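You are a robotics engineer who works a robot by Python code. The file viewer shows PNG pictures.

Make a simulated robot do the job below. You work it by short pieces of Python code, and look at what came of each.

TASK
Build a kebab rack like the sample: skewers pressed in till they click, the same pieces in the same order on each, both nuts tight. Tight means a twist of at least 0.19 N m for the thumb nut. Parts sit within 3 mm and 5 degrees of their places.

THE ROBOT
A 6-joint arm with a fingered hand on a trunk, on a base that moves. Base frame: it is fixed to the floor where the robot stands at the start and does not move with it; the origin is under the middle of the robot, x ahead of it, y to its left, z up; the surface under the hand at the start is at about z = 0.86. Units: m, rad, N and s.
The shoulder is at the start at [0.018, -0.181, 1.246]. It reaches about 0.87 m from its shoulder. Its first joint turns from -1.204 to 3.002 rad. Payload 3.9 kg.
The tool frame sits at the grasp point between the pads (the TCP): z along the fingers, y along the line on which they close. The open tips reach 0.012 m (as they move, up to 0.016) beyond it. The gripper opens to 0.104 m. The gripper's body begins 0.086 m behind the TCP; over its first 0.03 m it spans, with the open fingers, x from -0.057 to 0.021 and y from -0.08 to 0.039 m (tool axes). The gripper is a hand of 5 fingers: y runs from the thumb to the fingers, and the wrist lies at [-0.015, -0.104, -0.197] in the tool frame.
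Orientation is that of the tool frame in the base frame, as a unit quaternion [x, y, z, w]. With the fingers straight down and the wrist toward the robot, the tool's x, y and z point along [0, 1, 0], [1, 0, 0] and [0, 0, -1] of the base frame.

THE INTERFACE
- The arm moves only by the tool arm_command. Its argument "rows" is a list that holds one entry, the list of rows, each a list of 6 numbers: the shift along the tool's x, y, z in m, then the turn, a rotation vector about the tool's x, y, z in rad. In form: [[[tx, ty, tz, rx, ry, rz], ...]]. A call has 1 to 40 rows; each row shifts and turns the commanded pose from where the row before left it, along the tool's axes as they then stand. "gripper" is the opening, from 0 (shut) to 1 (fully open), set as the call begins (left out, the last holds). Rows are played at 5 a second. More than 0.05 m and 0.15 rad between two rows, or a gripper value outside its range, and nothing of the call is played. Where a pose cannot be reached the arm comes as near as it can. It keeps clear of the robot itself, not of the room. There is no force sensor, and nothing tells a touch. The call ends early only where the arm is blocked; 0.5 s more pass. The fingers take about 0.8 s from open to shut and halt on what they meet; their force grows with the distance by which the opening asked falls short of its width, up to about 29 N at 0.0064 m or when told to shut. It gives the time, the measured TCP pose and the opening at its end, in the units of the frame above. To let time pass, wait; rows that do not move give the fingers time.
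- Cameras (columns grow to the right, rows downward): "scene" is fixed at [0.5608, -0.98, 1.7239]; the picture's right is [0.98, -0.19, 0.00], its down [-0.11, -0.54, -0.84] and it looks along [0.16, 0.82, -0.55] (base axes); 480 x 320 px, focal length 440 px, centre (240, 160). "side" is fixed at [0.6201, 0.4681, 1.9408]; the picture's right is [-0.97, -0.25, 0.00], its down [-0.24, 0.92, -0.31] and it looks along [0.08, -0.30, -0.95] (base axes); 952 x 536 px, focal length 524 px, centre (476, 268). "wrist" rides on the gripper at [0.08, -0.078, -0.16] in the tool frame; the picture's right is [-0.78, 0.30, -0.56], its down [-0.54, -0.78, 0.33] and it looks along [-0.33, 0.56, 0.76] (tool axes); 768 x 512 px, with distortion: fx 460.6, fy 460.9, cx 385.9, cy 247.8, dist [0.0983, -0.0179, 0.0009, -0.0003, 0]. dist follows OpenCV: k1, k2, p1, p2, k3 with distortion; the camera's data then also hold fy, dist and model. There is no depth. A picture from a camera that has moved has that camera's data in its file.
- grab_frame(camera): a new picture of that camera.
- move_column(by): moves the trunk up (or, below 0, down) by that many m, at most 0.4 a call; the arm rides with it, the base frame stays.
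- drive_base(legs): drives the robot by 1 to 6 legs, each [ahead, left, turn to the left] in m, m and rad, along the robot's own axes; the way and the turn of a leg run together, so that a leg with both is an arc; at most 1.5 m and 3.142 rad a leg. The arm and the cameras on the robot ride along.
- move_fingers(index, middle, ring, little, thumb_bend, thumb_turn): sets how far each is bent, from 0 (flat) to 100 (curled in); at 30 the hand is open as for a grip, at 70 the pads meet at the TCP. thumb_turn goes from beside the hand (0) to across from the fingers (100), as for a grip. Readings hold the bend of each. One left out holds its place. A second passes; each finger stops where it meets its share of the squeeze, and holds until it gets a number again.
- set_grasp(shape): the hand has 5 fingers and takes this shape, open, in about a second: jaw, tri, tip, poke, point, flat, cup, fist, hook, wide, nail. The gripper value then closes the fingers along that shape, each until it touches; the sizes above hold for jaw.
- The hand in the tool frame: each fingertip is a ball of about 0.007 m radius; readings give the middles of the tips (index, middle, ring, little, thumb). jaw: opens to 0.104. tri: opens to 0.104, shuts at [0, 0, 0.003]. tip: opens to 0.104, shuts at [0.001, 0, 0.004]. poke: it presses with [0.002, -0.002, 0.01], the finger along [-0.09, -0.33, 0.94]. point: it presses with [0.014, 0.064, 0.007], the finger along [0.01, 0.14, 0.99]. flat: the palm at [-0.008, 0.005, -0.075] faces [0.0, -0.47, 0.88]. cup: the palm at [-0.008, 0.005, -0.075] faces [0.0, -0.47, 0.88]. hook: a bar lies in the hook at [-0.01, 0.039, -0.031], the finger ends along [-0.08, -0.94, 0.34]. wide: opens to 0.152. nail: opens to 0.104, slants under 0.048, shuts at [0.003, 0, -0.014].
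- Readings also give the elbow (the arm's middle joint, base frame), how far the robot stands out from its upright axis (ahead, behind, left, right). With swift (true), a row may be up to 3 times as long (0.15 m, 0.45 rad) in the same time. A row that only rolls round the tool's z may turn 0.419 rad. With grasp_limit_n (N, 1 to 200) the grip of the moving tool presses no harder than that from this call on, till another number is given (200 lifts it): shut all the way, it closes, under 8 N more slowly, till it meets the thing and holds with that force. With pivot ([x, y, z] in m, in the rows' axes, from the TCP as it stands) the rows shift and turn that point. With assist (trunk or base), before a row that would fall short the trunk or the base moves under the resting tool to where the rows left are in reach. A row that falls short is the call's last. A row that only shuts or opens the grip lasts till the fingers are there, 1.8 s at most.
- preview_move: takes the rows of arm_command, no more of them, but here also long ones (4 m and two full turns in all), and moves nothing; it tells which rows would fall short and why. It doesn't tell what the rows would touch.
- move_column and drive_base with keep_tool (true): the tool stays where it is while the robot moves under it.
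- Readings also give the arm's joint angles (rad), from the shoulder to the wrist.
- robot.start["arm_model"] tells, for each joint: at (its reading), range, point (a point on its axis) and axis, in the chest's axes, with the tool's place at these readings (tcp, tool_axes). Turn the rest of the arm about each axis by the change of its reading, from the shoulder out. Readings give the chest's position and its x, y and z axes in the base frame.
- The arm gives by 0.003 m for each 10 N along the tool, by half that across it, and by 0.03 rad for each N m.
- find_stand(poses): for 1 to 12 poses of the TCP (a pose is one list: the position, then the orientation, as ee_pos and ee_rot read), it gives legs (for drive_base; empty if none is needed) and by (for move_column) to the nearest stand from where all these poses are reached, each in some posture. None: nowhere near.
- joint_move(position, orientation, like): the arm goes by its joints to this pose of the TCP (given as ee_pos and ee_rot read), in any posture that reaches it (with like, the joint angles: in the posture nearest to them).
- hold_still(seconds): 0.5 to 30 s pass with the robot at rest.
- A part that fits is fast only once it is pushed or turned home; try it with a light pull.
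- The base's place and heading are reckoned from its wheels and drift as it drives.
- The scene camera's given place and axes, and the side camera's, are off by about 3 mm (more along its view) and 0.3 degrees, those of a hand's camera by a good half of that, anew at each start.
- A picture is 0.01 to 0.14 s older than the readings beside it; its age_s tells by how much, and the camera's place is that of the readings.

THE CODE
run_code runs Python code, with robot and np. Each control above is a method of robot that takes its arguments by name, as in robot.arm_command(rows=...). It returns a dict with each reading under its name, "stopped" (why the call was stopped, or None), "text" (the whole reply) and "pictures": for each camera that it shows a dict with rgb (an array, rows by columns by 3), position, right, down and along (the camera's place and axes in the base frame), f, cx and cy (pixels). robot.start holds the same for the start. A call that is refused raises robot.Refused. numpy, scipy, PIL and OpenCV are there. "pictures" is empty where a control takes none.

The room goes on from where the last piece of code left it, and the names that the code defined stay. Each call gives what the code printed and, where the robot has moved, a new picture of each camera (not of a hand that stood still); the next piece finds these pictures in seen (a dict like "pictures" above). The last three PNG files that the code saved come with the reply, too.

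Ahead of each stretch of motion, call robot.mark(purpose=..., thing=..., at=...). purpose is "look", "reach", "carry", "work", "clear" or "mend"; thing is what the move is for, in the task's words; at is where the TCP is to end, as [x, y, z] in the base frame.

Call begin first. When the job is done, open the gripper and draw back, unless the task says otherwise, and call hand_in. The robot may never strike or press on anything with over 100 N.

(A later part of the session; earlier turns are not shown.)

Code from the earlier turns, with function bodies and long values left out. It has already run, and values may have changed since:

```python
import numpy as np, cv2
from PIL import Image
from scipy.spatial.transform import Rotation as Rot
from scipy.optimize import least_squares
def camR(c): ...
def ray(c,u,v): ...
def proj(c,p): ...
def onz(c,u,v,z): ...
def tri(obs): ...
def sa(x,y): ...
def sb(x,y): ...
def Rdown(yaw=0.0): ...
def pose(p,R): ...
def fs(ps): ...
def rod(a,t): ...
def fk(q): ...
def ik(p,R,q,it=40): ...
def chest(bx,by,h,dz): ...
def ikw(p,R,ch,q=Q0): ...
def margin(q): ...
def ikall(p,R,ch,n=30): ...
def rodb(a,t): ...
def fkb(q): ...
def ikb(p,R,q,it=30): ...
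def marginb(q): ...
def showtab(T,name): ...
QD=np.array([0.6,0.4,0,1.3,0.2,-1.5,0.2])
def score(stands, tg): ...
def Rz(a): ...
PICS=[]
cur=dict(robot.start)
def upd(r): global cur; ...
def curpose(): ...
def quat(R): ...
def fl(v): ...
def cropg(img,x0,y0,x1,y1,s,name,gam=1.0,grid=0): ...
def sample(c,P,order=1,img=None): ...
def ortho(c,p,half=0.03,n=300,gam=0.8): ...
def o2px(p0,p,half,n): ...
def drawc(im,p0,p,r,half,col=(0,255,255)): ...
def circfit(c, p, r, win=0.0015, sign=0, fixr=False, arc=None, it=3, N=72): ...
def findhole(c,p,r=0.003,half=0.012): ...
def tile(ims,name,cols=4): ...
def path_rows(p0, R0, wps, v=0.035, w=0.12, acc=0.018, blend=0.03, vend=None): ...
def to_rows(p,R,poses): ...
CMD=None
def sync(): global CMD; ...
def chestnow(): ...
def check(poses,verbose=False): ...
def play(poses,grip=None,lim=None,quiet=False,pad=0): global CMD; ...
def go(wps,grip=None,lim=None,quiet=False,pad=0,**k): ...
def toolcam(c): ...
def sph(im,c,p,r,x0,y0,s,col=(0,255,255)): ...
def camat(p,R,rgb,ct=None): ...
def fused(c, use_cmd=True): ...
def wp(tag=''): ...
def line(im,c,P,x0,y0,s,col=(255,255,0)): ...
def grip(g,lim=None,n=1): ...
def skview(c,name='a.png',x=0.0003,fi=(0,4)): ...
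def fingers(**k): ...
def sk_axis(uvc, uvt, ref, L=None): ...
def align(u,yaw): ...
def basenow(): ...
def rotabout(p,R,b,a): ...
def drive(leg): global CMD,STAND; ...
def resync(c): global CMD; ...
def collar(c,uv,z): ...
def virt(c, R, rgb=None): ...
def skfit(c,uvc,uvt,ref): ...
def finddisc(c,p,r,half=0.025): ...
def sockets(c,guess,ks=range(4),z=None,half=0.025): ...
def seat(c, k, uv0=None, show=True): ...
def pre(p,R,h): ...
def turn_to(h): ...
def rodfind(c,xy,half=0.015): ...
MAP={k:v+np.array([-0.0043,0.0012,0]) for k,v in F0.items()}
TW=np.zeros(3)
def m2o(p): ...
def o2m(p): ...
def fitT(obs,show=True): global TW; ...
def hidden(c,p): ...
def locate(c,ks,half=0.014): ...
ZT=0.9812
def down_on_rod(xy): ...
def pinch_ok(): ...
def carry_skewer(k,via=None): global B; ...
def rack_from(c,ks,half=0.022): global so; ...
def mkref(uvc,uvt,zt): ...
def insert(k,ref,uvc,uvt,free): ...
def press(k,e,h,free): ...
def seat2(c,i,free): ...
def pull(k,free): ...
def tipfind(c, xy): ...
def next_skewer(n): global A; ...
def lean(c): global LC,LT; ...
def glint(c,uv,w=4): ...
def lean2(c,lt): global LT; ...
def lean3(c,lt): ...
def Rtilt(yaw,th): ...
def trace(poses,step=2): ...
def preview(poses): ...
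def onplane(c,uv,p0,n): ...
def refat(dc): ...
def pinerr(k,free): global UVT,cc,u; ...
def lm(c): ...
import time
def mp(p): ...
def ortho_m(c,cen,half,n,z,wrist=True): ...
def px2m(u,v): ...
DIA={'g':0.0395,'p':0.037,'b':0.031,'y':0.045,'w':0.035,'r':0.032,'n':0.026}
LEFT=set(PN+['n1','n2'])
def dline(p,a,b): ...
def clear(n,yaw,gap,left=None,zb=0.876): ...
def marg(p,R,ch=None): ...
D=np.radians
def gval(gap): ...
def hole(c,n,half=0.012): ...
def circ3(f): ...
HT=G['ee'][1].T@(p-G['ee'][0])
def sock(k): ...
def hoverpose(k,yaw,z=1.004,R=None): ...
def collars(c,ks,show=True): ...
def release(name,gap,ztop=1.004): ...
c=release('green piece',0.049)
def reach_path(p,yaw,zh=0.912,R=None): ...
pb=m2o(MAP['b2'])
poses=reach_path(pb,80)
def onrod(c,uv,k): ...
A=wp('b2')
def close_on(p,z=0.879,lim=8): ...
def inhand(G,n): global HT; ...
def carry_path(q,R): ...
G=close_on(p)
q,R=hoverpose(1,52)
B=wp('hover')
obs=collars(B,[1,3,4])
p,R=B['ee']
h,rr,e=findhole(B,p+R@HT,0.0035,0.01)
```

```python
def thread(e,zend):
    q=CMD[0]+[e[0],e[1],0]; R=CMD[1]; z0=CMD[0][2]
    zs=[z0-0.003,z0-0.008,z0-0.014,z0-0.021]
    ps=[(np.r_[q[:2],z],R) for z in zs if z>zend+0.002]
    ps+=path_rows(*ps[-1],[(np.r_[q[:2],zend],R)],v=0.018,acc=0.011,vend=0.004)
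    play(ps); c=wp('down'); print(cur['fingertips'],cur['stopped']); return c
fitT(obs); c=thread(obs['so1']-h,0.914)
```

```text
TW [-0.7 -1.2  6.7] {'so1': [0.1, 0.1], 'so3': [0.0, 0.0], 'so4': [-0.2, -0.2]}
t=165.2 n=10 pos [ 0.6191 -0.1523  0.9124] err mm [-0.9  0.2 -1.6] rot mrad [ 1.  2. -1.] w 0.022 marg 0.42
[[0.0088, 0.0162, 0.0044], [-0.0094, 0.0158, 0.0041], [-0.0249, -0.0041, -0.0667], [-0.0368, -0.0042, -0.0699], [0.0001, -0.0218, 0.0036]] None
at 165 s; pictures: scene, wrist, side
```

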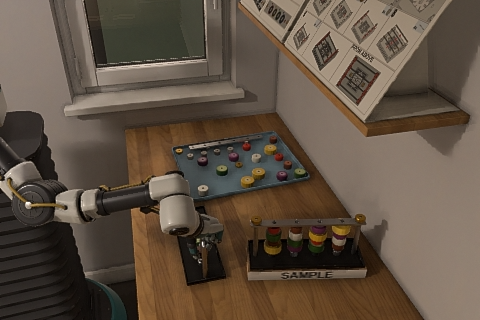

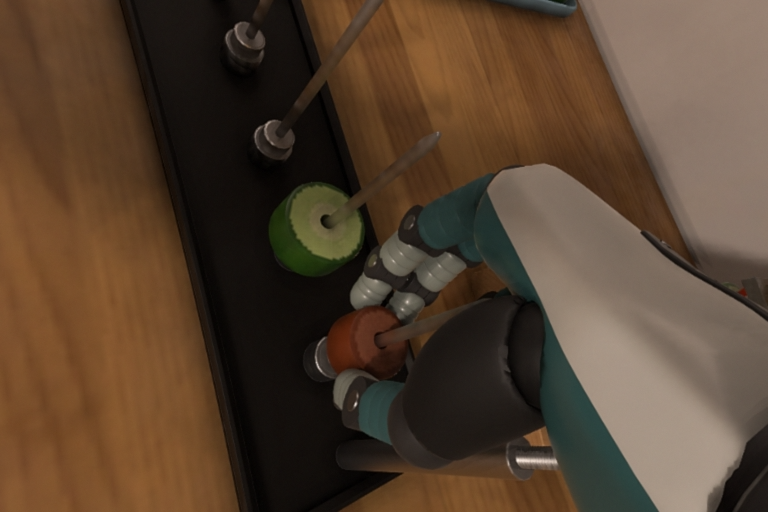

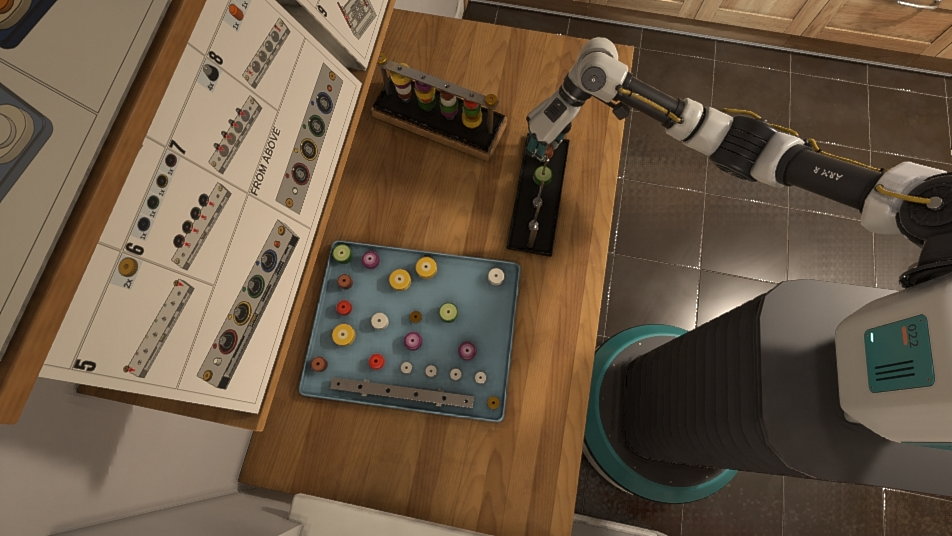

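```python
c=release('brown piece',0.041)
cropg(c['rgb'],180,200,480,500,3,'a.png',0.7,20)
pb=m2o(MAP['w1'])-[0,0.002,0]; poses=reach_path(pb,25)
robot.mark(purpose='reach',thing='white piece',at=fl(np.r_[pb[:2],0.879]))
play(poses,grip=gval(0.046))
A=wp('w1'); p,ok=hole(A,'w1'); print(cur['fingertips'])
```

```text
t=167.9 n=7 pos [ 0.6196 -0.1535  1.0044] err mm [-0.4 -1.   0.4] rot mrad [ 0.  0. -1.] w 0.0407 marg 0.42
t=170.9 n=13 pos [0.6554 0.1478 0.9114] err mm [-1.4  1.1 -0.6] rot mrad [3. 1. 3.] w 0.0447 marg 0.31
w1 hole [0.656  0.1472 0.8848] vs map mm [-0.7 -1.5] r 3.47 0.03
[[0.0079, 0.0294, 0.0039], [-0.0086, 0.0302, 0.0042], [-0.0253, -0.0072, -0.0568], [-0.0368, -0.0078, -0.0623], [-0.0002, -0.0301, 0.003]]
at 171 s; pictures: scene, wrist, side, a.png
```

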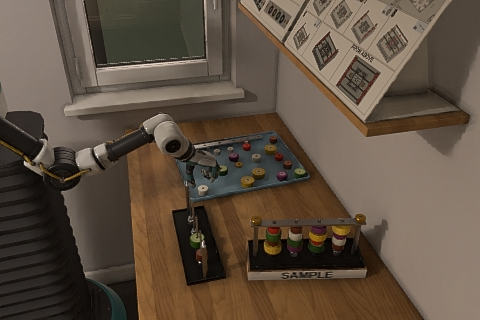

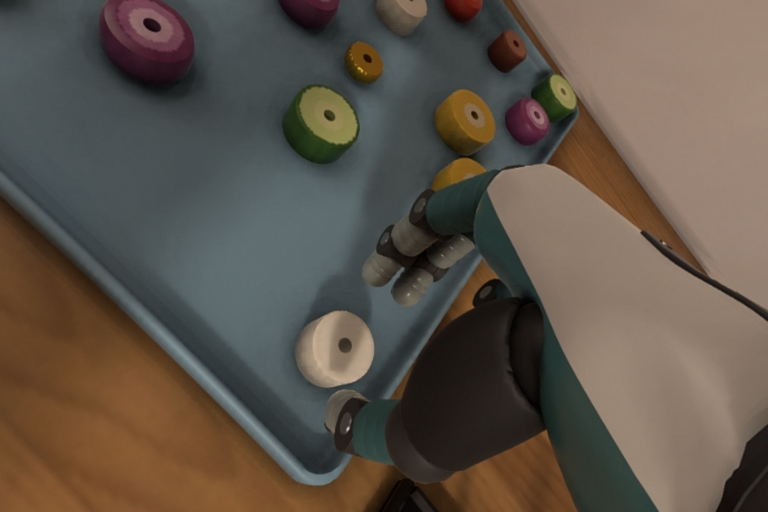

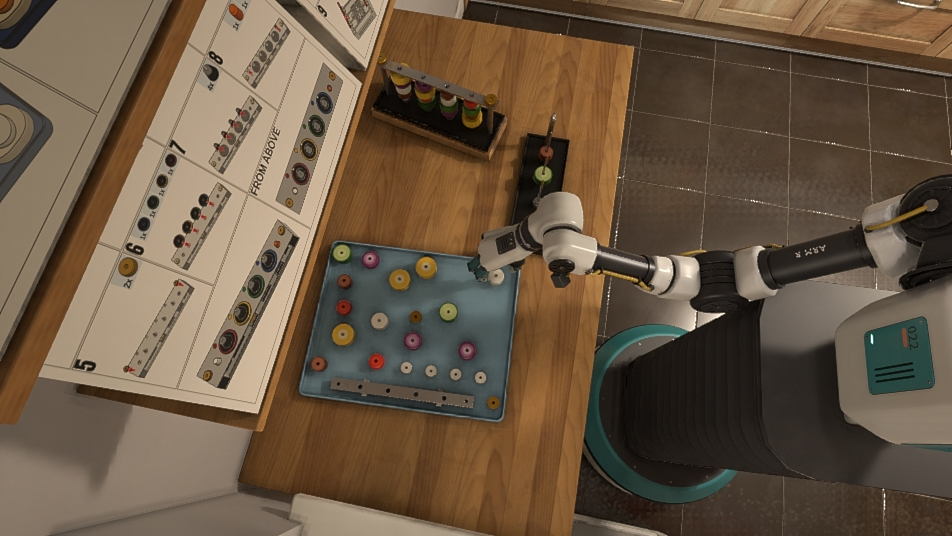

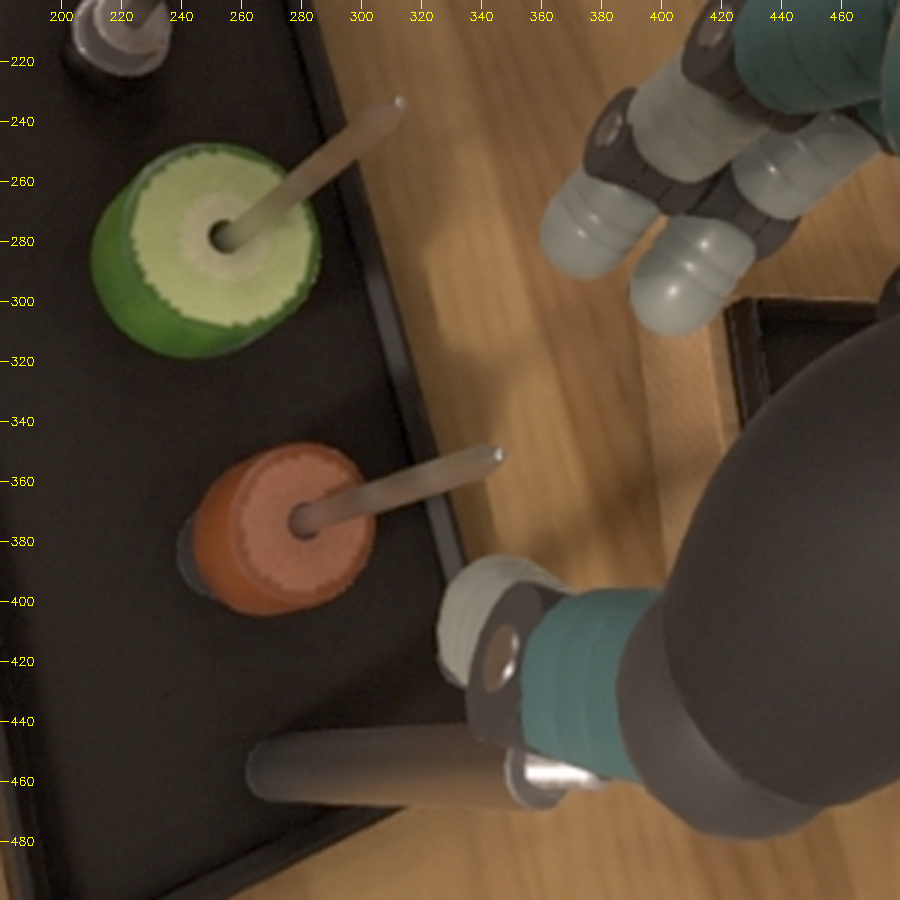

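```python
print('brown top',onrod(c,(281,373.3),1),'green top',onrod(c,(254,278.3),2))
GO=np.array([-0.00015,0.00045,0])
def tips(c,ks,w=4,show=True):
    obs={}
    for k in ks:
        g=np.r_[sock(k)[:2],ZT]
        if hidden(c,g): continue
        uv=glint(c,proj(c,g+GO),w); t=onz(c,*uv,ZT)-GO; obs[f'so{k}']=t
        if show: print('tip',k,np.round(uv,1),np.round((t-g)[:2]*1000,2))
    return obs
def overlay(c,name='a.png',box=(120,10,480,512),s=2):
    im=cropg(c['rgb'],*box,s,None,0.7,0)
    for k in (1,2,3,4): line(im,c,[np.r_[sock(k)[:2],0.93],np.r_[sock(k)[:2],ZT]],box[0],box[1],s)
    Image.fromarray(im).save(name)
tips(c,[1,2,3,4]); collars(c,[3,4])
G=close_on(p); inhand(G,'w1')
q,R=hoverpose(1,52)
robot.mark(purpose='carry',thing='white piece',at=fl(np.r_[q[:2],0.922]))
play(carry_path(q,R)); B=wp('hover')
obs=collars(B,[3,4]); t=tips(B,[2,3,4])
def held(B):
    p,R=B['ee']; h,rr,e=findhole(B,p+R@HT,0.0035,0.01); print('hole',h,'shift in hand mm',np.round((R.T@(h-p)-HT)*1000,2),round(rr*1000,2),round(e,2)); return h
h=held(B)
```

```text
brown top 0.9064306368309036 green top 0.9034712013396733
tip 2 [312.5 233.5] [ 0.06 -0.35]
tip 3 [281.1 126.7] [ 0.03 -0.25]
tip 4 [250.7  26.1] [-0.12 -0.3 ]
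collar 3 [ 0.6094 -0.0453  0.886 ] [-0.28 -0.73] 8.05 0.06
collar 4 [0.6055 0.0103 0.886 ] [-0.29 -0.97] 7.93 0.08
t=172.1 n=4 pos [0.6577 0.1483 0.8795] err mm [-0.3  0.2  0.5] rot mrad [3. 1. 3.] w 0.0447 marg 0.32
t 173.5 w 0.0267 [59.0, 60.0, 96.0, 97.0, 60.0, 100.0] [0.0095, 0.021, 0.0033] [-0.0093, 0.0218, 0.0037] [0.0005, -0.0215, 0.0026] err [-0.2  0.4  0.5]
in tool [ 0.0002 -0.0016 -0.0055] r 3.46 0.03 fingers [-0.0008  0.001 ] 0.0155
t=176.6 n=13 pos [ 0.6203 -0.1527  1.0034] err mm [ 1.6  2.4 -0.6] rot mrad [5. 2. 1.] w 0.0278 marg 0.32
collar 3 [ 0.6104 -0.0442  0.886 ] [0.72 0.33] 7.99 0.11
collar 4 [0.6064 0.0114 0.886 ] [0.64 0.12] 7.91 0.14
tip 2 [314.8 231. ] [1.13 0.6 ]
tip 3 [282.5 125.5] [0.59 0.52]
tip 4 [252.3  26. ] [0.57 0.61]
hole [ 0.6193 -0.1546  1.0093] shift in hand mm [-0.27  0.66  0.  ] 3.5 0.02
at 177 s; pictures: scene, wrist, side
```

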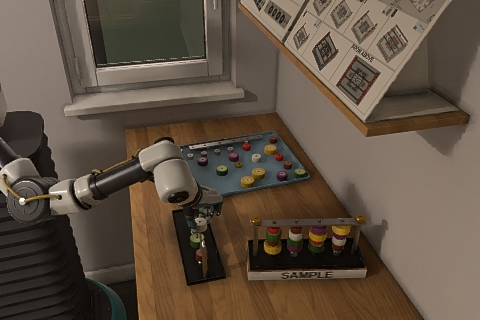

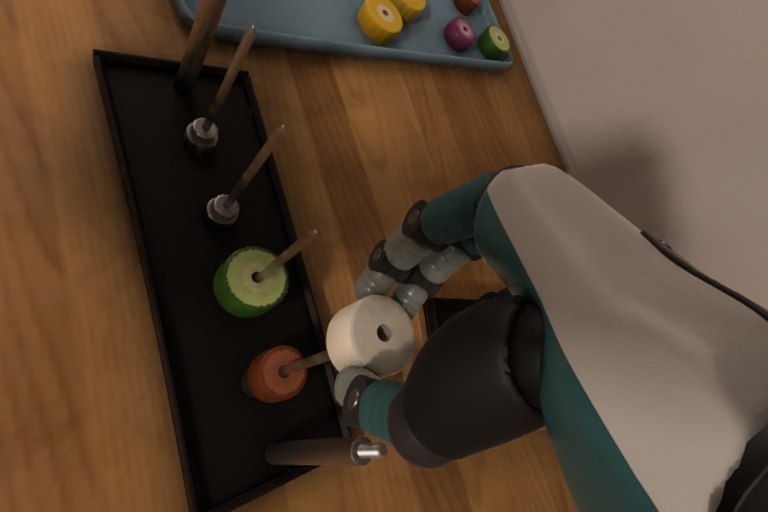

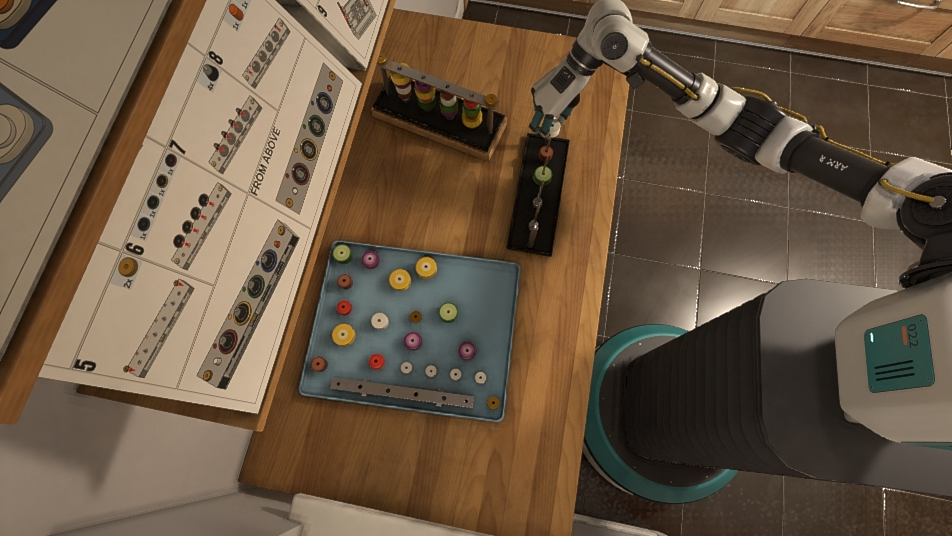

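```python
fitT(t); c=thread(sock(1)-h,0.9228)
```

```text
TW [-0.5 -1.8  8.8] {'so2': [0.3, 0.0], 'so3': [-0.2, -0.1], 'so4': [-0.1, 0.0]}
t=178.9 n=9 pos [ 0.618  -0.1566  0.9243] err mm [ 0.1 -0.4  1.5] rot mrad [3. 3. 1.] w 0.0267 marg 0.42
[[0.0091, 0.0199, 0.0042], [-0.0092, 0.0199, 0.0036], [-0.0247, -0.0049, -0.0647], [-0.0374, -0.005, -0.0711], [-0.0001, -0.0202, 0.003]] None
at 179 s; pictures: scene, wrist, side
```

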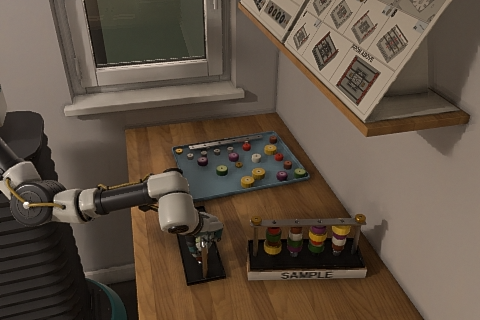

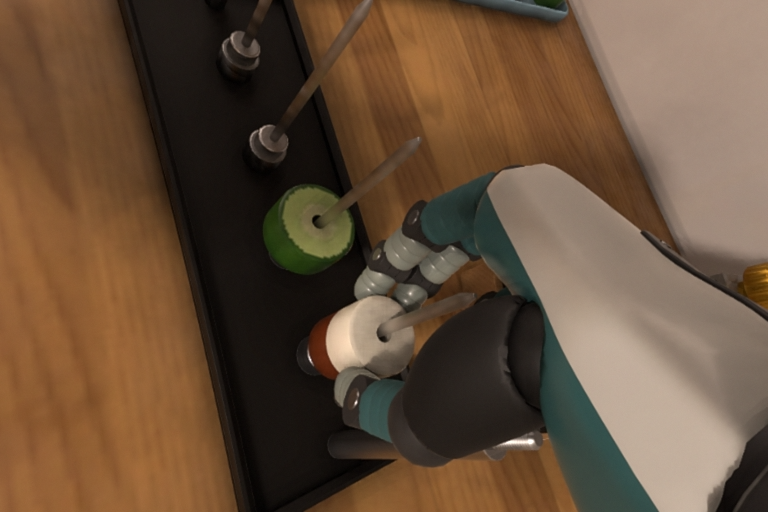

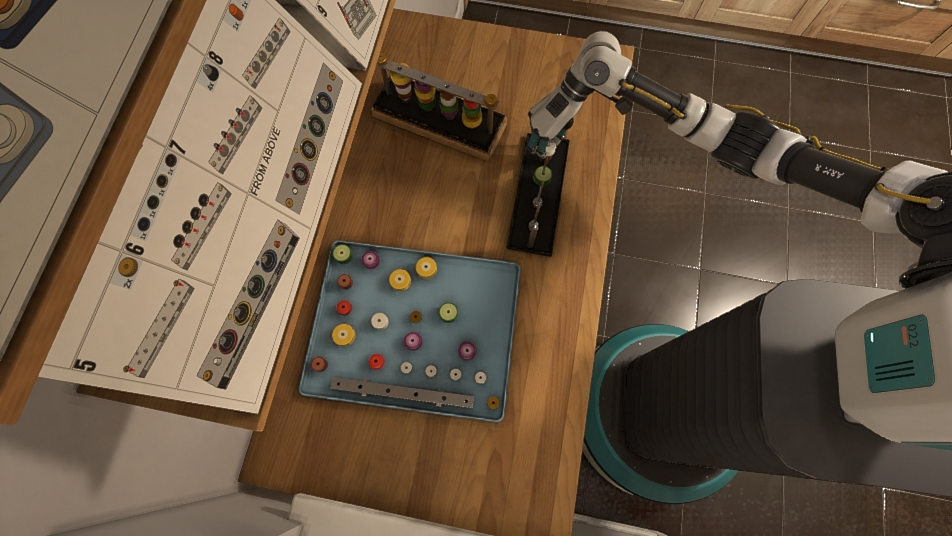

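```python
def margs(stands,poses):
    # min margin over the poses (map frame) for each stand, with the chest set back as measured
    Ps=[];Rs=[]
    for s in stands:
        c_,A_=chest(*s); c_=c_+Rz(s[2])@np.array([-0.007,0,0.002])
        for p,R in poses: Ps.append(A_.T@(p-c_));Rs.append(A_.T@R)
    Ps=np.array(Ps);Rs=np.array(Rs); q,ok,sv=ikb(Ps,Rs,np.tile(QD,(len(Ps),1)),16)
    return np.where(ok,np.minimum(marginb(q),sv*6),0).reshape(len(stands),len(poses))
REM=['p3','y2','g2','r2','b1','w2','y1','p2','p1','r1','y3']
left=set(LEFT); OKY={}
for n in REM:
    OKY[n]=[y for y in range(0,100,10) if clear(n,y,DIA[n[0]]+0.010,left)[0]>0.004]; left.discard(n)
print(OKY)
t0=time.time()
for by in (0.17,0.21,0.25):
  for dz in (0.02,0.04,0.06):
    row=[]
    for n in ['b1','r1','y3','p1','p3']:
        hs=list(range(25,70,5)); st=[(0.118,by,D(h),dz) for h in hs]; ys=OKY[n]
        m=margs(st,[(np.r_[MAP[n][:2],z],Rdown(D(y))) for y in ys for z in(0.879,0.93)]).reshape(len(hs),len(ys),2).min(2); i,j=np.unravel_index(m.argmax(),m.shape); row.append(f'{n} {m.max():.2f} h{hs[i]} y{ys[j]}')
    for k,y in [(1,50),(3,38),(4,38)]:
        hs=list(range(-6,18,3)); st=[(0.118,by,D(h),dz) for h in hs]
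        m=margs(st,[(np.r_[MAP[f'so{k}'][:2],z],Rdown(D(y))) for z in(0.913,1.016)]).min(1); row.append(f'so{k} {m.max():.2f} h{hs[m.argmax()]}')
    print(by,dz,' | '.join(row))
print(time.time()-t0)
```

```text
{'p3': [0, 10, 20, 30, 40], 'y2': [], 'g2': [0, 10, 20, 30, 40, 50, 60, 70, 80, 90], 'r2': [0, 10, 20, 30, 40, 50, 60, 70, 80, 90], 'b1': [0, 10, 20, 30, 40, 50, 60, 70], 'w2': [0, 10, 20, 30, 40, 50, 60, 70, 80, 90], 'y1': [0, 10, 20, 30, 40, 50, 60, 70, 80, 90], 'p2': [0, 10, 20, 30, 40, 50, 60, 70], 'p1': [40], 'r1': [0, 10, 20, 30, 40, 50, 60], 'y3': [0, 10, 20, 30, 40, 50, 60, 70, 80, 90]}
0.17 0.02 b1 0.30 h65 y0 | r1 0.34 h65 y10 | y3 0.36 h65 y10 | p1 0.32 h55 y40 | p3 0.47 h50 y40 | so1 0.39 h3 | so3 0.35 h9 | so4 0.24 h12
0.17 0.04 b1 0.27 h65 y0 | r1 0.31 h65 y10 | y3 0.32 h65 y10 | p1 0.30 h55 y40 | p3 0.53 h50 y40 | so1 0.42 h3 | so3 0.37 h9 | so4 0.29 h12
0.17 0.06 b1 0.23 h65 y10 | r1 0.27 h65 y10 | y3 0.27 h65 y20 | p1 0.28 h60 y40 | p3 0.57 h50 y40 | so1 0.45 h3 | so3 0.39 h9 | so4 0.32 h12
0.21 0.02 b1 0.31 h60 y0 | r1 0.36 h65 y0 | y3 0.40 h65 y10 | p1 0.30 h50 y40 | p3 0.47 h45 y40 | so1 0.43 h3 | so3 0.40 h6 | so4 0.31 h9
0.21 0.04 b1 0.29 h65 y0 | r1 0.35 h65 y0 | y3 0.39 h65 y10 | p1 0.28 h55 y40 | p3 0.51 h45 y40 | so1 0.45 h3 | so3 0.42 h6 | so4 0.35 h9
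0.21 0.06 b1 0.27 h65 y0 | r1 0.32 h65 y10 | y3 0.36 h65 y10 | p1 0.26 h55 y40 | p3 0.55 h40 y40 | so1 0.47 h3 | so3 0.45 h6 | so4 0.37 h9
0.25 0.02 b1 0.31 h60 y0 | r1 0.38 h60 y0 | y3 0.42 h60 y10 | p1 0.27 h50 y40 | p3 0.47 h40 y40 | so1 0.41 h3 | so3 0.41 h3 | so4 0.36 h6
0.25 0.04 b1 0.29 h60 y0 | r1 0.36 h60 y0 | y3 0.40 h65 y0 | p1 0.25 h55 y40 | p3 0.51 h40 y40 | so1 0.42 h3 | so3 0.45 h3 | so4 0.40 h6
0.25 0.06 b1 0.27 h65 y0 | r1 0.34 h65 y0 | y3 0.39 h65 y0 | p1 0.23 h55 y40 | p3 0.55 h40 y30 | so1 0.44 h3 | so3 0.48 h3 | so4 0.43 h6
2.2739548683166504
at 179 s; pictures: none, as the robot has not moved
```

```python
BXY=np.array([0.118,0.23])
def options(n,left,ys=range(-30,131,5),hs=range(10,91,5),gap=0.010,Rf=lambda y:Rdown(D(y)),cmin=0.004):
    ys=list(ys);hs=list(hs); st=[(*BXY,D(h),0.06) for h in hs]
    m=margs(st,[(np.r_[MAP[n][:2],z],Rf(y)) for y in ys for z in(0.879,0.93)]).reshape(len(hs),len(ys),2).min(2)
    out=[]
    for j,y in enumerate(ys):
        cl=clear(n,y,DIA[n[0]]+gap,left)[0]; ok=np.where(m[:,j]>0.22)[0]
        if cl>cmin and m[:,j].max()>0.1: out.append(f'y{y}:c{cl*1000:.0f},h{hs[ok[0]] if len(ok) else "-"}..{hs[ok[-1]] if len(ok) else "-"},m{m[:,j].max():.2f}@{hs[m[:,j].argmax()]}')
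    print(n,'  '.join(out))
for n in ['y2','y1','p1','b3']: options(n,LEFT)
options('g1',set(),cmin=-1)
options('b3',set(),cmin=-1,ys=range(-90,131,10))
```

```text
y2 y-10:c6,h10..50,m0.65@30  y-5:c5,h10..50,m0.67@30
y1 y-30:c14,h25..60,m0.55@40  y-25:c14,h25..60,m0.58@40  y-20:c15,h20..60,m0.60@40  y-15:c14,h20..55,m0.62@45  y-10:c13,h20..55,m0.64@45  y-5:c13,h20..55,m0.64@40  y0:c11,h20..55,m0.65@40  y5:c7,h20..55,m0.65@40  y10:c4,h20..55,m0.64@40  y75:c6,h45..55,m0.30@50  y80:c9,h50..55,m0.26@55  y85:c12,h55..55,m0.23@55  y90:c16,h-..-,m0.19@60  y95:c19,h-..-,m0.15@65  y100:c22,h-..-,m0.11@70
p1 y40:c6,h55..55,m0.25@55  y45:c5,h-..-,m0.21@60
b3 
g1 y-15:c-16,h-..-,m0.14@70  y-10:c-16,h-..-,m0.15@70  y-5:c-16,h-..-,m0.15@70  y0:c-16,h-..-,m0.15@70  y5:c-15,h-..-,m0.14@70  y10:c-16,h-..-,m0.12@70
b3 y-20:c-9,h-..-,m0.14@90  y-10:c-9,h-..-,m0.12@80  y0:c-9,h-..-,m0.19@80  y10:c-9,h-..-,m0.21@80  y20:c-10,h-..-,m0.20@80  y30:c-10,h-..-,m0.16@80  y40:c-9,h-..-,m0.12@85
at 179 s; pictures: none, as the robot has not moved
```

```python
from scipy.ndimage import map_coordinates, gaussian_filter1d
RC=np.mean([MAP[f'so{k}'][:2] for k in (1,2,3,4)],0); RS=(MAP['so4']-MAP['so1'])[:2]; RS/=np.linalg.norm(RS); RT=np.array([RS[1],-RS[0]])
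def rk(s,t,z): return np.r_[RC+RS*s+RT*t,z]
EDG={'far':dict(z=0.871,v=0.0495),'near':dict(z=0.862,v=-0.0495),'end1':dict(z=0.871,v=0.148)}
def edge_obs(c,win=0.010):
    S=c['rgb'][...,0].astype(float)-0.7*c['rgb'][...,2]; out=[]; w=np.arange(-win,win+1e-9,0.0002)
    for nm,E in EDG.items():
        for a in (np.linspace(-0.14,0.14,57) if nm!='end1' else np.linspace(-0.044,0.044,30)):
            P0=rk(a,E['v'],E['z']) if nm!='end1' else rk(E['v'],a,E['z']); nrm=np.r_[(RT*np.sign(E['v']) if nm!='end1' else RS),0]
            p=m2o(P0); n=m2o(P0+nrm)-p
            if hidden(c,p+n*win) or hidden(c,p-n*win): continue
            uv=proj(c,p+w[:,None]*n); I=map_coordinates(S,[uv[:,1],uv[:,0]],order=1)
            g=gaussian_filter1d(np.log(np.clip(I,0,None)+25),2.0,order=1); j=g[5:-5].argmax()+5
            if g[j]<0.03: continue
            k=np.arange(max(j-5,0),min(j+6,len(w))); ww=np.clip(g[k]-0.5*g[j],0,None); out.append((nm,a,P0,nrm,p+n*(ww@w[k])/ww.sum()))
    return out
T_save=TW.copy()
for i,(t_,raw) in enumerate(PICS):
    if i>=69 and t_ in('hover','released','so','pulled'):
        c_=fused(raw); TW=T_save.copy()
        ob={**(collars(c_,[3,4] if t_ in('hover','released') else [3],False))}; fitT(ob,False)
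        eo=edge_obs(c_,0.006); s=''
        for nm in EDG:
            r_=np.array([(a,(o2m(p)-P0)@nrm*1000) for n_,a,P0,nrm,p in eo if n_==nm])
            if len(r_)>5:
                f=least_squares(lambda x:r_[:,1]-x[0]-x[1]*r_[:,0],[np.median(r_[:,1]),0],loss='cauchy',f_scale=0.2); s+=f' {nm} n{len(r_)} {f.x[0]:.2f} slope {f.x[1]:.1f} mad {np.median(abs(f.fun)):.2f};'
        print(i,t_,s)
TW=T_save.copy()
```

```text
Traceback (most recent call last):
  File "code118", line 21, in <module>
    ob={**(collars(c_,[3,4] if t_ in('hover','released') else [3],False))}; fitT(ob,False)
                                                                            ~~~~^^^^^^^^^^
  File "code38", line 14, in fitT
    s=least_squares(f,T0,loss='soft_l1',x_scale=0.001); TW=s.x
  File "code38", line 13, in f
    return np.r_[np.concatenate([(m2o(MAP[k])-p)[:2]/0.0006 for k,p in obs.items()]),(x[:2]-T0[:2])/0.003,(x[2]-T0[2])/0.012]
                 ~~~~~~~~~~~~~~^^^^^^^^^^^^^^^^^^^^^^^^^^^^^^^^^^^^^^^^^^^^^^^^^^^^^
ValueError: need at least one array to concatenate
at 179 s; pictures: none, as the robot has not moved
```

```python
for i,(t_,raw) in enumerate(PICS):
    if i>=69 and t_ in('hover','released','so','pulled','on','down'):
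        c_=fused(raw); TW=T_save.copy()
        ob=collars(c_,[3,4],False)
        if not ob: continue
        fitT(ob,False)
        eo=edge_obs(c_,0.006); s=''
        for nm in EDG:
            r_=np.array([(a,(o2m(p)-P0)@nrm*1000) for n_,a,P0,nrm,p in eo if n_==nm])
            if len(r_)>5:
                f=least_squares(lambda x:r_[:,1]-x[0]-x[1]*r_[:,0],[np.median(r_[:,1]),0],loss='cauchy',f_scale=0.2); s+=f' {nm} n{len(r_)} {f.x[0]:.2f} slope {f.x[1]:.1f} mad {np.median(abs(f.fun)):.2f};'
        print(i,t_,list(ob),s)
TW=T_save.copy()
```

```text
69 so ['so4']  far n18 3.16 slope 0.2 mad 0.05; near n9 -1.71 slope -1.3 mad 0.08; end1 n30 -4.03 slope -3.1 mad 0.01;
73 pulled ['so3', 'so4']  far n10 0.82 slope 3.2 mad 0.04; near n13 0.60 slope -2.5 mad 0.04; end1 n29 -3.05 slope -4.8 mad 0.04;
77 hover ['so3', 'so4']  far n34 0.70 slope 1.3 mad 0.08; near n40 0.54 slope -1.6 mad 0.05; end1 n25 -2.77 slope -2.6 mad 0.04;
78 on ['so3', 'so4']  far n30 0.72 slope 2.1 mad 0.08; near n41 0.59 slope -2.0 mad 0.05; end1 n25 -2.72 slope -4.0 mad 0.06;
79 down ['so3', 'so4']  far n25 1.01 slope 2.1 mad 0.06; near n40 0.45 slope -1.3 mad 0.04; end1 n25 -2.54 slope -2.8 mad 0.06;
80 released ['so3', 'so4']  far n34 0.64 slope 1.1 mad 0.07; near n41 0.45 slope -0.4 mad 0.05; end1 n25 -2.84 slope -2.9 mad 0.05;
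83 hover ['so3', 'so4']  far n40 0.90 slope -1.6 mad 0.05; near n53 0.31 slope -0.2 mad 0.06; end1 n23 -2.75 slope -0.8 mad 0.06;
84 down ['so3', 'so4']  far n25 1.10 slope -3.0 mad 0.04; near n43 0.08 slope 3.3 mad 0.04;
85 released ['so3', 'so4']  far n40 0.74 slope -1.5 mad 0.07; near n53 0.35 slope 0.4 mad 0.05; end1 n23 -2.81 slope -2.2 mad 0.08;
88 hover ['so3', 'so4']  far n39 0.69 slope -0.5 mad 0.06; near n54 0.42 slope -1.1 mad 0.05; end1 n23 -2.88 slope -2.2 mad 0.06;
89 down ['so3', 'so4']  far n29 1.06 slope 1.1 mad 0.03; near n45 0.42 slope -0.8 mad 0.04;
at 179 s; pictures: none, as the robot has not moved
```

```python
EDG['far']['v']=0.0502; EDG['near']['v']=-0.0500; EDG['end1']['v']=0.1452
def rackfix(c,show=True):
    global TW
    for win,fs in((0.012,0.5),(0.003,0.2)):
        eo=edge_obs(c,win); T0=TW.copy(); P0=np.array([e[2] for e in eo]); N=np.array([e[3] for e in eo]); P=np.array([e[4] for e in eo])
        def f(x):
            global TW; TW=x
            o=m2o(np.zeros(3)); M=np.stack([m2o(e)-o for e in np.eye(3)],1)
            return np.r_[(((P-o)@M-P0)*N).sum(1)*1000,(x[:2]-T0[:2])*20,(x[2]-T0[2])*20]
        x=least_squares(f,T0,loss='soft_l1',f_scale=fs,x_scale=0.001).x; s=least_squares(f,x,loss='cauchy',f_scale=fs,x_scale=0.001); TW=s.x
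    r=np.abs(s.fun[:-3]); cnt={nm:int(sum(1 for e,v in zip(eo,r) if e[0]==nm and v<0.4)) for nm in EDG}
    if show: print('rack TW',np.round(TW*1000,1),'inliers',cnt,'of',len(eo))
    assert cnt['end1']>=10 and cnt['far']+cnt['near']>=15
def leg_to(x,y,h):
    b=basenow(); d=(Rz(-b[2])@np.r_[x-b[0],y-b[1],0])[:2]; th=h-b[2]
    V=np.eye(2) if abs(th)<1e-6 else np.array([[np.sin(th),-(1-np.cos(th))],[1-np.cos(th),np.sin(th)]])/th
    return np.r_[np.linalg.solve(V,d),th]
def stand(h):
    b=basenow(); g=m2o(np.r_[BXY,0])[:2]
    return np.r_[g if np.linalg.norm(g-b[:2])>0.012 else b[:2],h]
def pre2(p,R,s):
    b=basenow(); Rr=Rz(b[2]-s[2]); return np.r_[b[:2],0]+Rr@(p-np.r_[s[:2],0]),Rr@R
c=release('white piece',0.045,1.012); rackfix(c); tips(c,[1,2,3,4])
cropg(c['rgb'],180,200,480,500,3,'a.png',0.7,20)
for h_ in (7,9,11):
    print(h_,np.round(margs([(*BXY,D(h_),0.06)],[(np.r_[MAP['y2'][:2],z],Rdown(D(y))) for y in(-10,) for z in(0.879,0.95)]+[(np.r_[MAP['so4'][:2],z],Rdown(D(38))) for z in(0.913,1.018)]+[(np.r_[MAP['so3'][:2],z],Rdown(D(40))) for z in(0.913,1.018)]+[(np.r_[MAP['g2'][:2],z],Rdown(D(y))) for y in(50,60) for z in(0.879,0.95)]),2))
```

```text
t=181.5 n=7 pos [ 0.6193 -0.1549  1.0123] err mm [1.4 1.3 0.3] rot mrad [1. 2. 1.] w 0.0443 marg 0.41
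rack TW [ 0.1 -1.8  7.2] inliers {'far': 39, 'near': 54, 'end1': 20} of 118
tip 2 [308.4 233.7] [-0.02  0.4 ]
tip 3 [278.1 131.1] [-0.03  0.53]
tip 4 [249.1  34.6] [0.03 0.56]
7 [[0.22 0.2  0.57 0.39 0.57 0.39 0.21 0.19 0.24 0.22]]
9 [[0.25 0.23 0.55 0.38 0.52 0.32 0.24 0.23 0.27 0.26]]
11 [[0.28 0.27 0.52 0.34 0.47 0.2  0.28 0.26 0.31 0.3 ]]
at 182 s; pictures: scene, wrist, side, a.png
```

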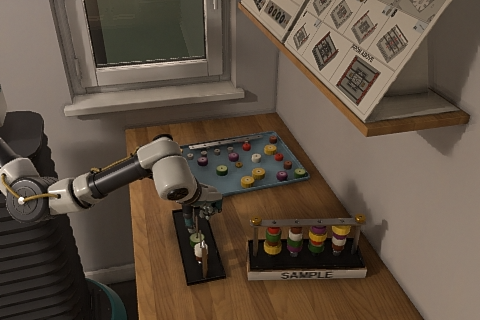

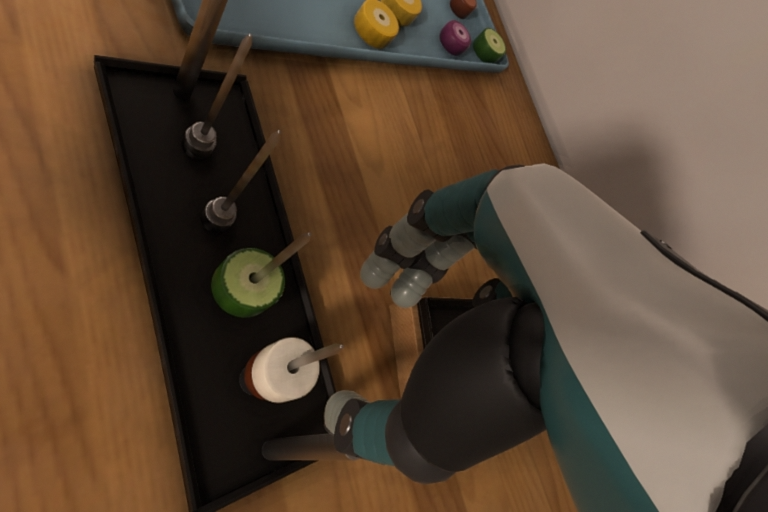

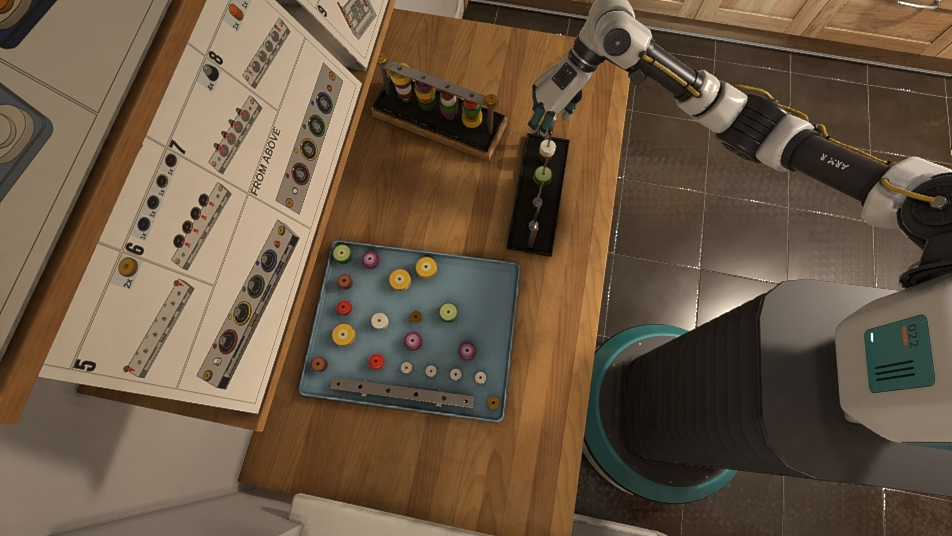

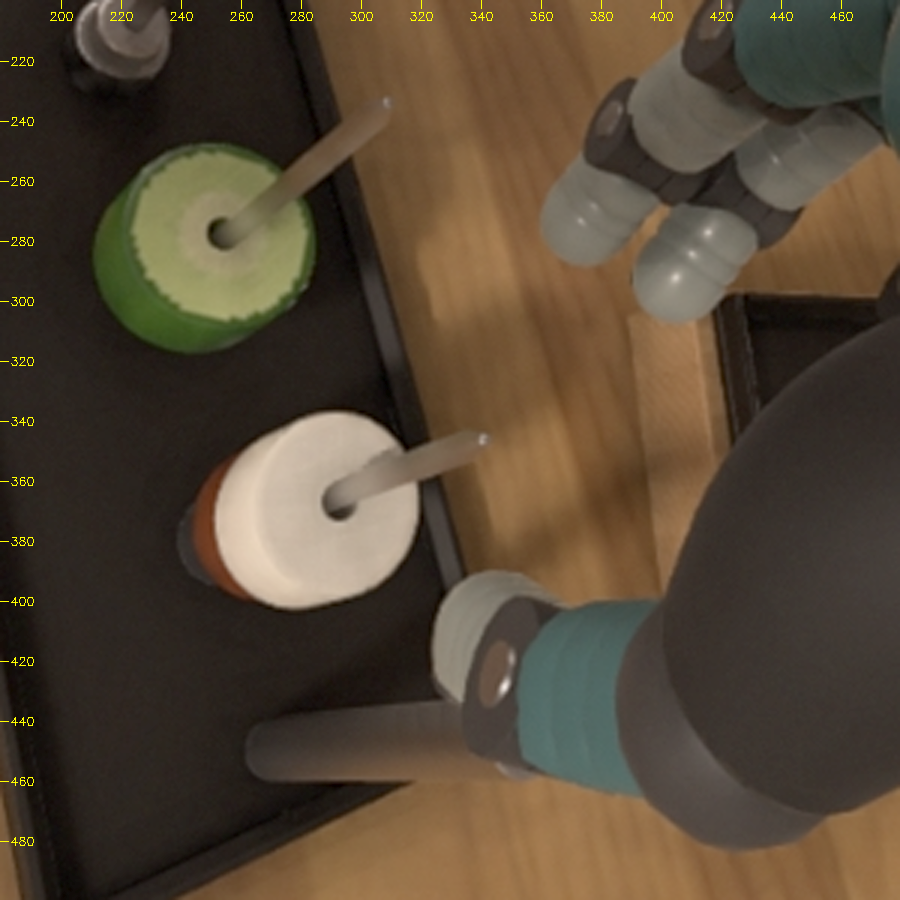

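```python
print('white top',onrod(c,(292.5,367),1))
s=stand(D(9)); pb=m2o(MAP['y2']); p_,R_=pre2(np.r_[pb[:2],0.925],Rdown(D(-10)),s); print(s,p_)
robot.mark(purpose='reach',thing='yellow piece',at=fl(np.r_[pb[:2],0.879]))
Rm=Rdown(D(15))
poses=path_rows(*CMD,[(np.array([0.665,0.05,1.018]),Rm),(np.r_[p_[:2],0.975],R_),(p_,R_)],v=0.04,acc=0.012,blend=0.05)
preview(poses); play(poses,grip=gval(0.054))
drive(leg_to(*s)); A=resync(wp('y2')); print(cur['stopped'])
p,ok=hole(A,'y2',0.016); hole(A,'y1',0.016); hole(A,'g2',0.016)
```

```text
white top 0.9244311987474233
[0.1182 0.2287 0.1571] [0.735  0.1475 0.925 ]
every row is in reach
fingertips at the last pose, as now bent (base frame): [[0.765, 0.15, 0.921], [0.761, 0.133, 0.921], [0.723, 0.125, 0.98], [0.719, 0.114, 0.987], [0.704, 0.154, 0.922]]
t=184.8 n=13 pos [0.7345 0.148  0.924 ] err mm [-0.5  0.5 -1. ] rot mrad [0. 3. 5.] w 0.0518 marg 0.23
t 186.6 base [0.1183 0.2294 0.157 ] pos [0.8052 0.167  0.9254] err [-1.6 -0.7  0.4] rot [0. 6. 3.]
None
y2 hole [0.804  0.1676 0.8842] vs map mm [-2.7  0.5] r 3.48 0.02
y1 hole [0.8505 0.2076 0.8835] vs map mm [-1.9  0. ] r 3.48 0.03
g2 hole [0.7322 0.2495 0.8844] vs map mm [-1.2  0.5] r 3.48 0.02
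at 187 s; pictures: scene, wrist, side
```

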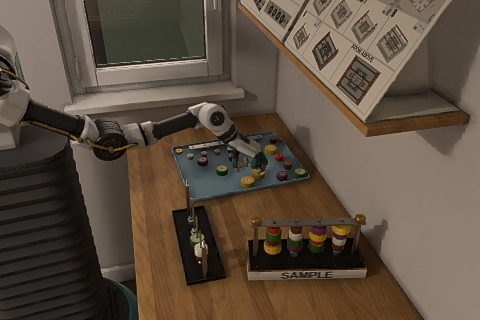

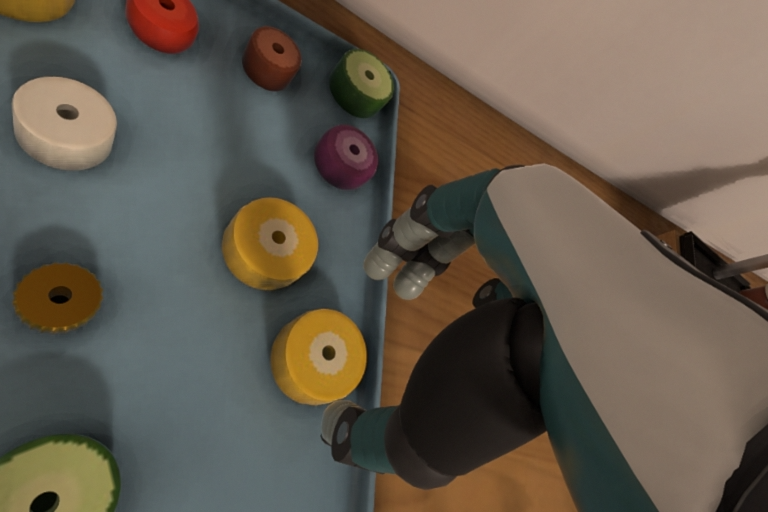

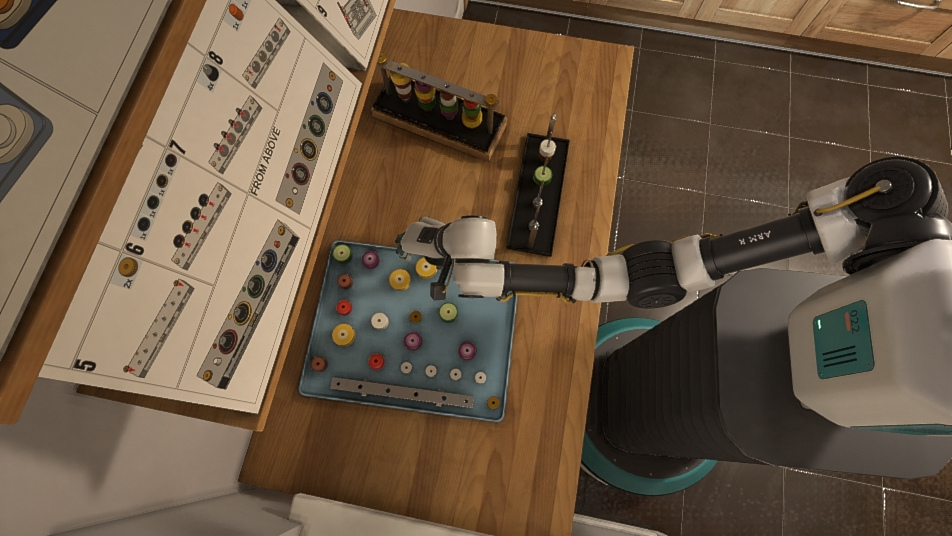

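```python
fitT({'y2':p,'y1':hole(A,'y1')[0],'g2':hole(A,'g2')[0]})
G=close_on(p); inhand(G,'y2')
q,R=hoverpose(4,38,1.005)
robot.mark(purpose='carry',thing='yellow piece',at=fl(np.r_[q[:2],0.914]))
p0=CMD[0]
go([(p0+[0,0,0.05],CMD[1]),(np.array([0.69,0.07,1.016]),Rdown(D(22))),(np.r_[q[:2]+[0.008,0.004],1.016],R),(q,R)],v=0.04,acc=0.012,blend=0.045)
B=wp('hover'); rackfix(B); t=tips(B,[1,2,3]); collars(B,[3,4]); h=held(B); print('err',(sock(4)-h)[:2]*1000)
```

```text
y1 hole [0.8505 0.2076 0.8835] vs map mm [-1.9  0. ] r 3.48 0.03
g2 hole [0.7322 0.2495 0.8844] vs map mm [-1.2  0.5] r 3.48 0.02
TW [-1.7 -0.   5.3] {'y2': [-0.7, 0.2], 'y1': [-0.0, -0.2], 'g2': [0.6, 0.0]}
t=188.0 n=5 pos [0.8064 0.1676 0.8788] err mm [ 0.2  0.3 -0.2] rot mrad [-1.  3.  2.] w 0.0518 marg 0.24
t 189.6 w 0.0368 [56.0, 56.0, 98.0, 100.0, 56.0, 100.0] [0.01, 0.0248, 0.0037] [-0.0088, 0.0259, 0.004] [-0.0006, -0.0281, 0.0034] err [0.4 0.5 0. ]
in tool [-0.0004 -0.0022 -0.0047] r 3.49 0.03 fingers [-0.0009 -0.0005] 0.0206
t=193.1 n=11 pos [0.6059 0.0128 1.0062] err mm [-0.1 -0.6  1.2] rot mrad [2. 4. 3.] w 0.0363 marg 0.24
rack TW [-0.8 -0.4  5.7] inliers {'far': 12, 'near': 15, 'end1': 27} of 57
collar 3 [ 0.6093 -0.0438  0.886 ] [-0.03  0.49] 8.02 0.12
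collar 4 [0.6055 0.012  0.886 ] [0.08 0.37] 8.09 0.1
hole [0.6048 0.0105 1.0106] shift in hand mm [-0.59 -0.02 -0.  ] 3.47 0.02
err [0.6105 1.0618]
at 193 s; pictures: scene, wrist, side
```

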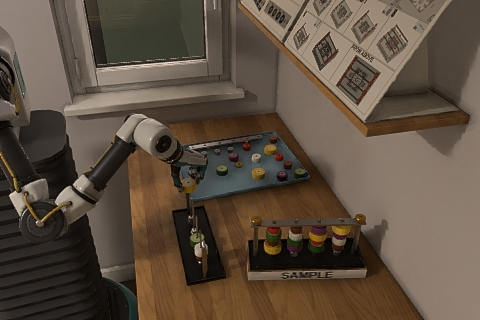

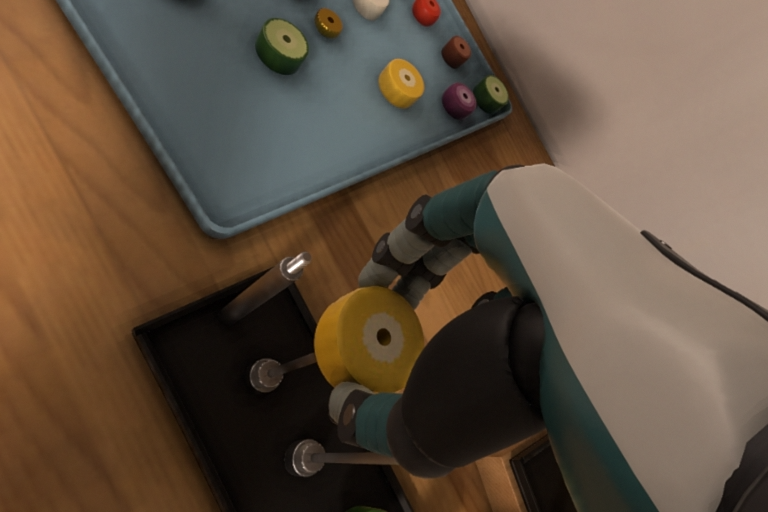

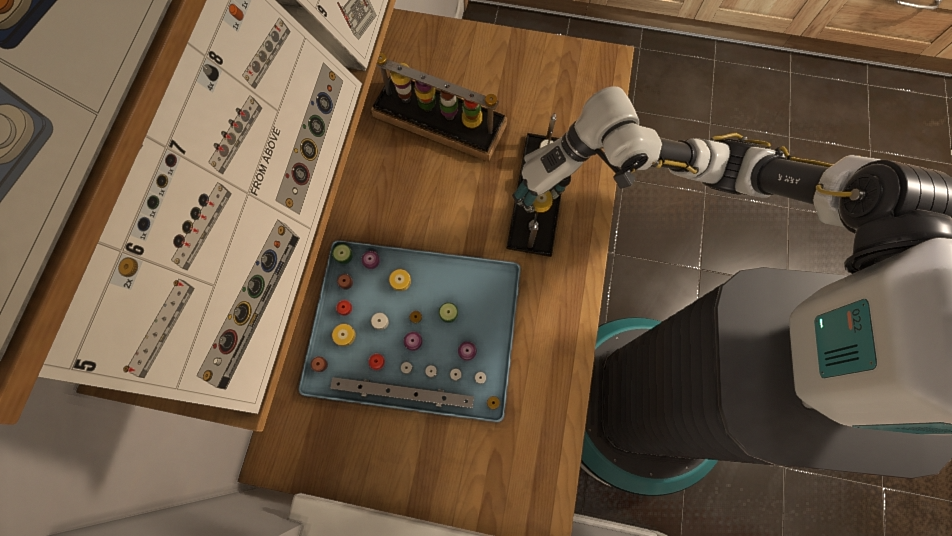

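```python
EDG['end1']['v']=0.1448; rackfix(B); print('err',(sock(4)-h)[:2]*1000)
c=thread(sock(4)-h,0.9145)
```

```text
rack TW [-0.8 -0.   5.8] inliers {'far': 12, 'near': 15, 'end1': 27} of 56
err [0.6071 1.4625]
t=195.5 n=10 pos [0.6064 0.0144 0.9148] err mm [-0.2 -0.4  0.3] rot mrad [2. 4. 3.] w 0.0363 marg 0.4
[[0.01, 0.0248, 0.0037], [-0.0088, 0.0259, 0.004], [-0.025, -0.0047, -0.0648], [-0.0368, -0.006, -0.0697], [-0.0006, -0.0281, 0.0034]] None
at 196 s; pictures: scene, wrist, side
```

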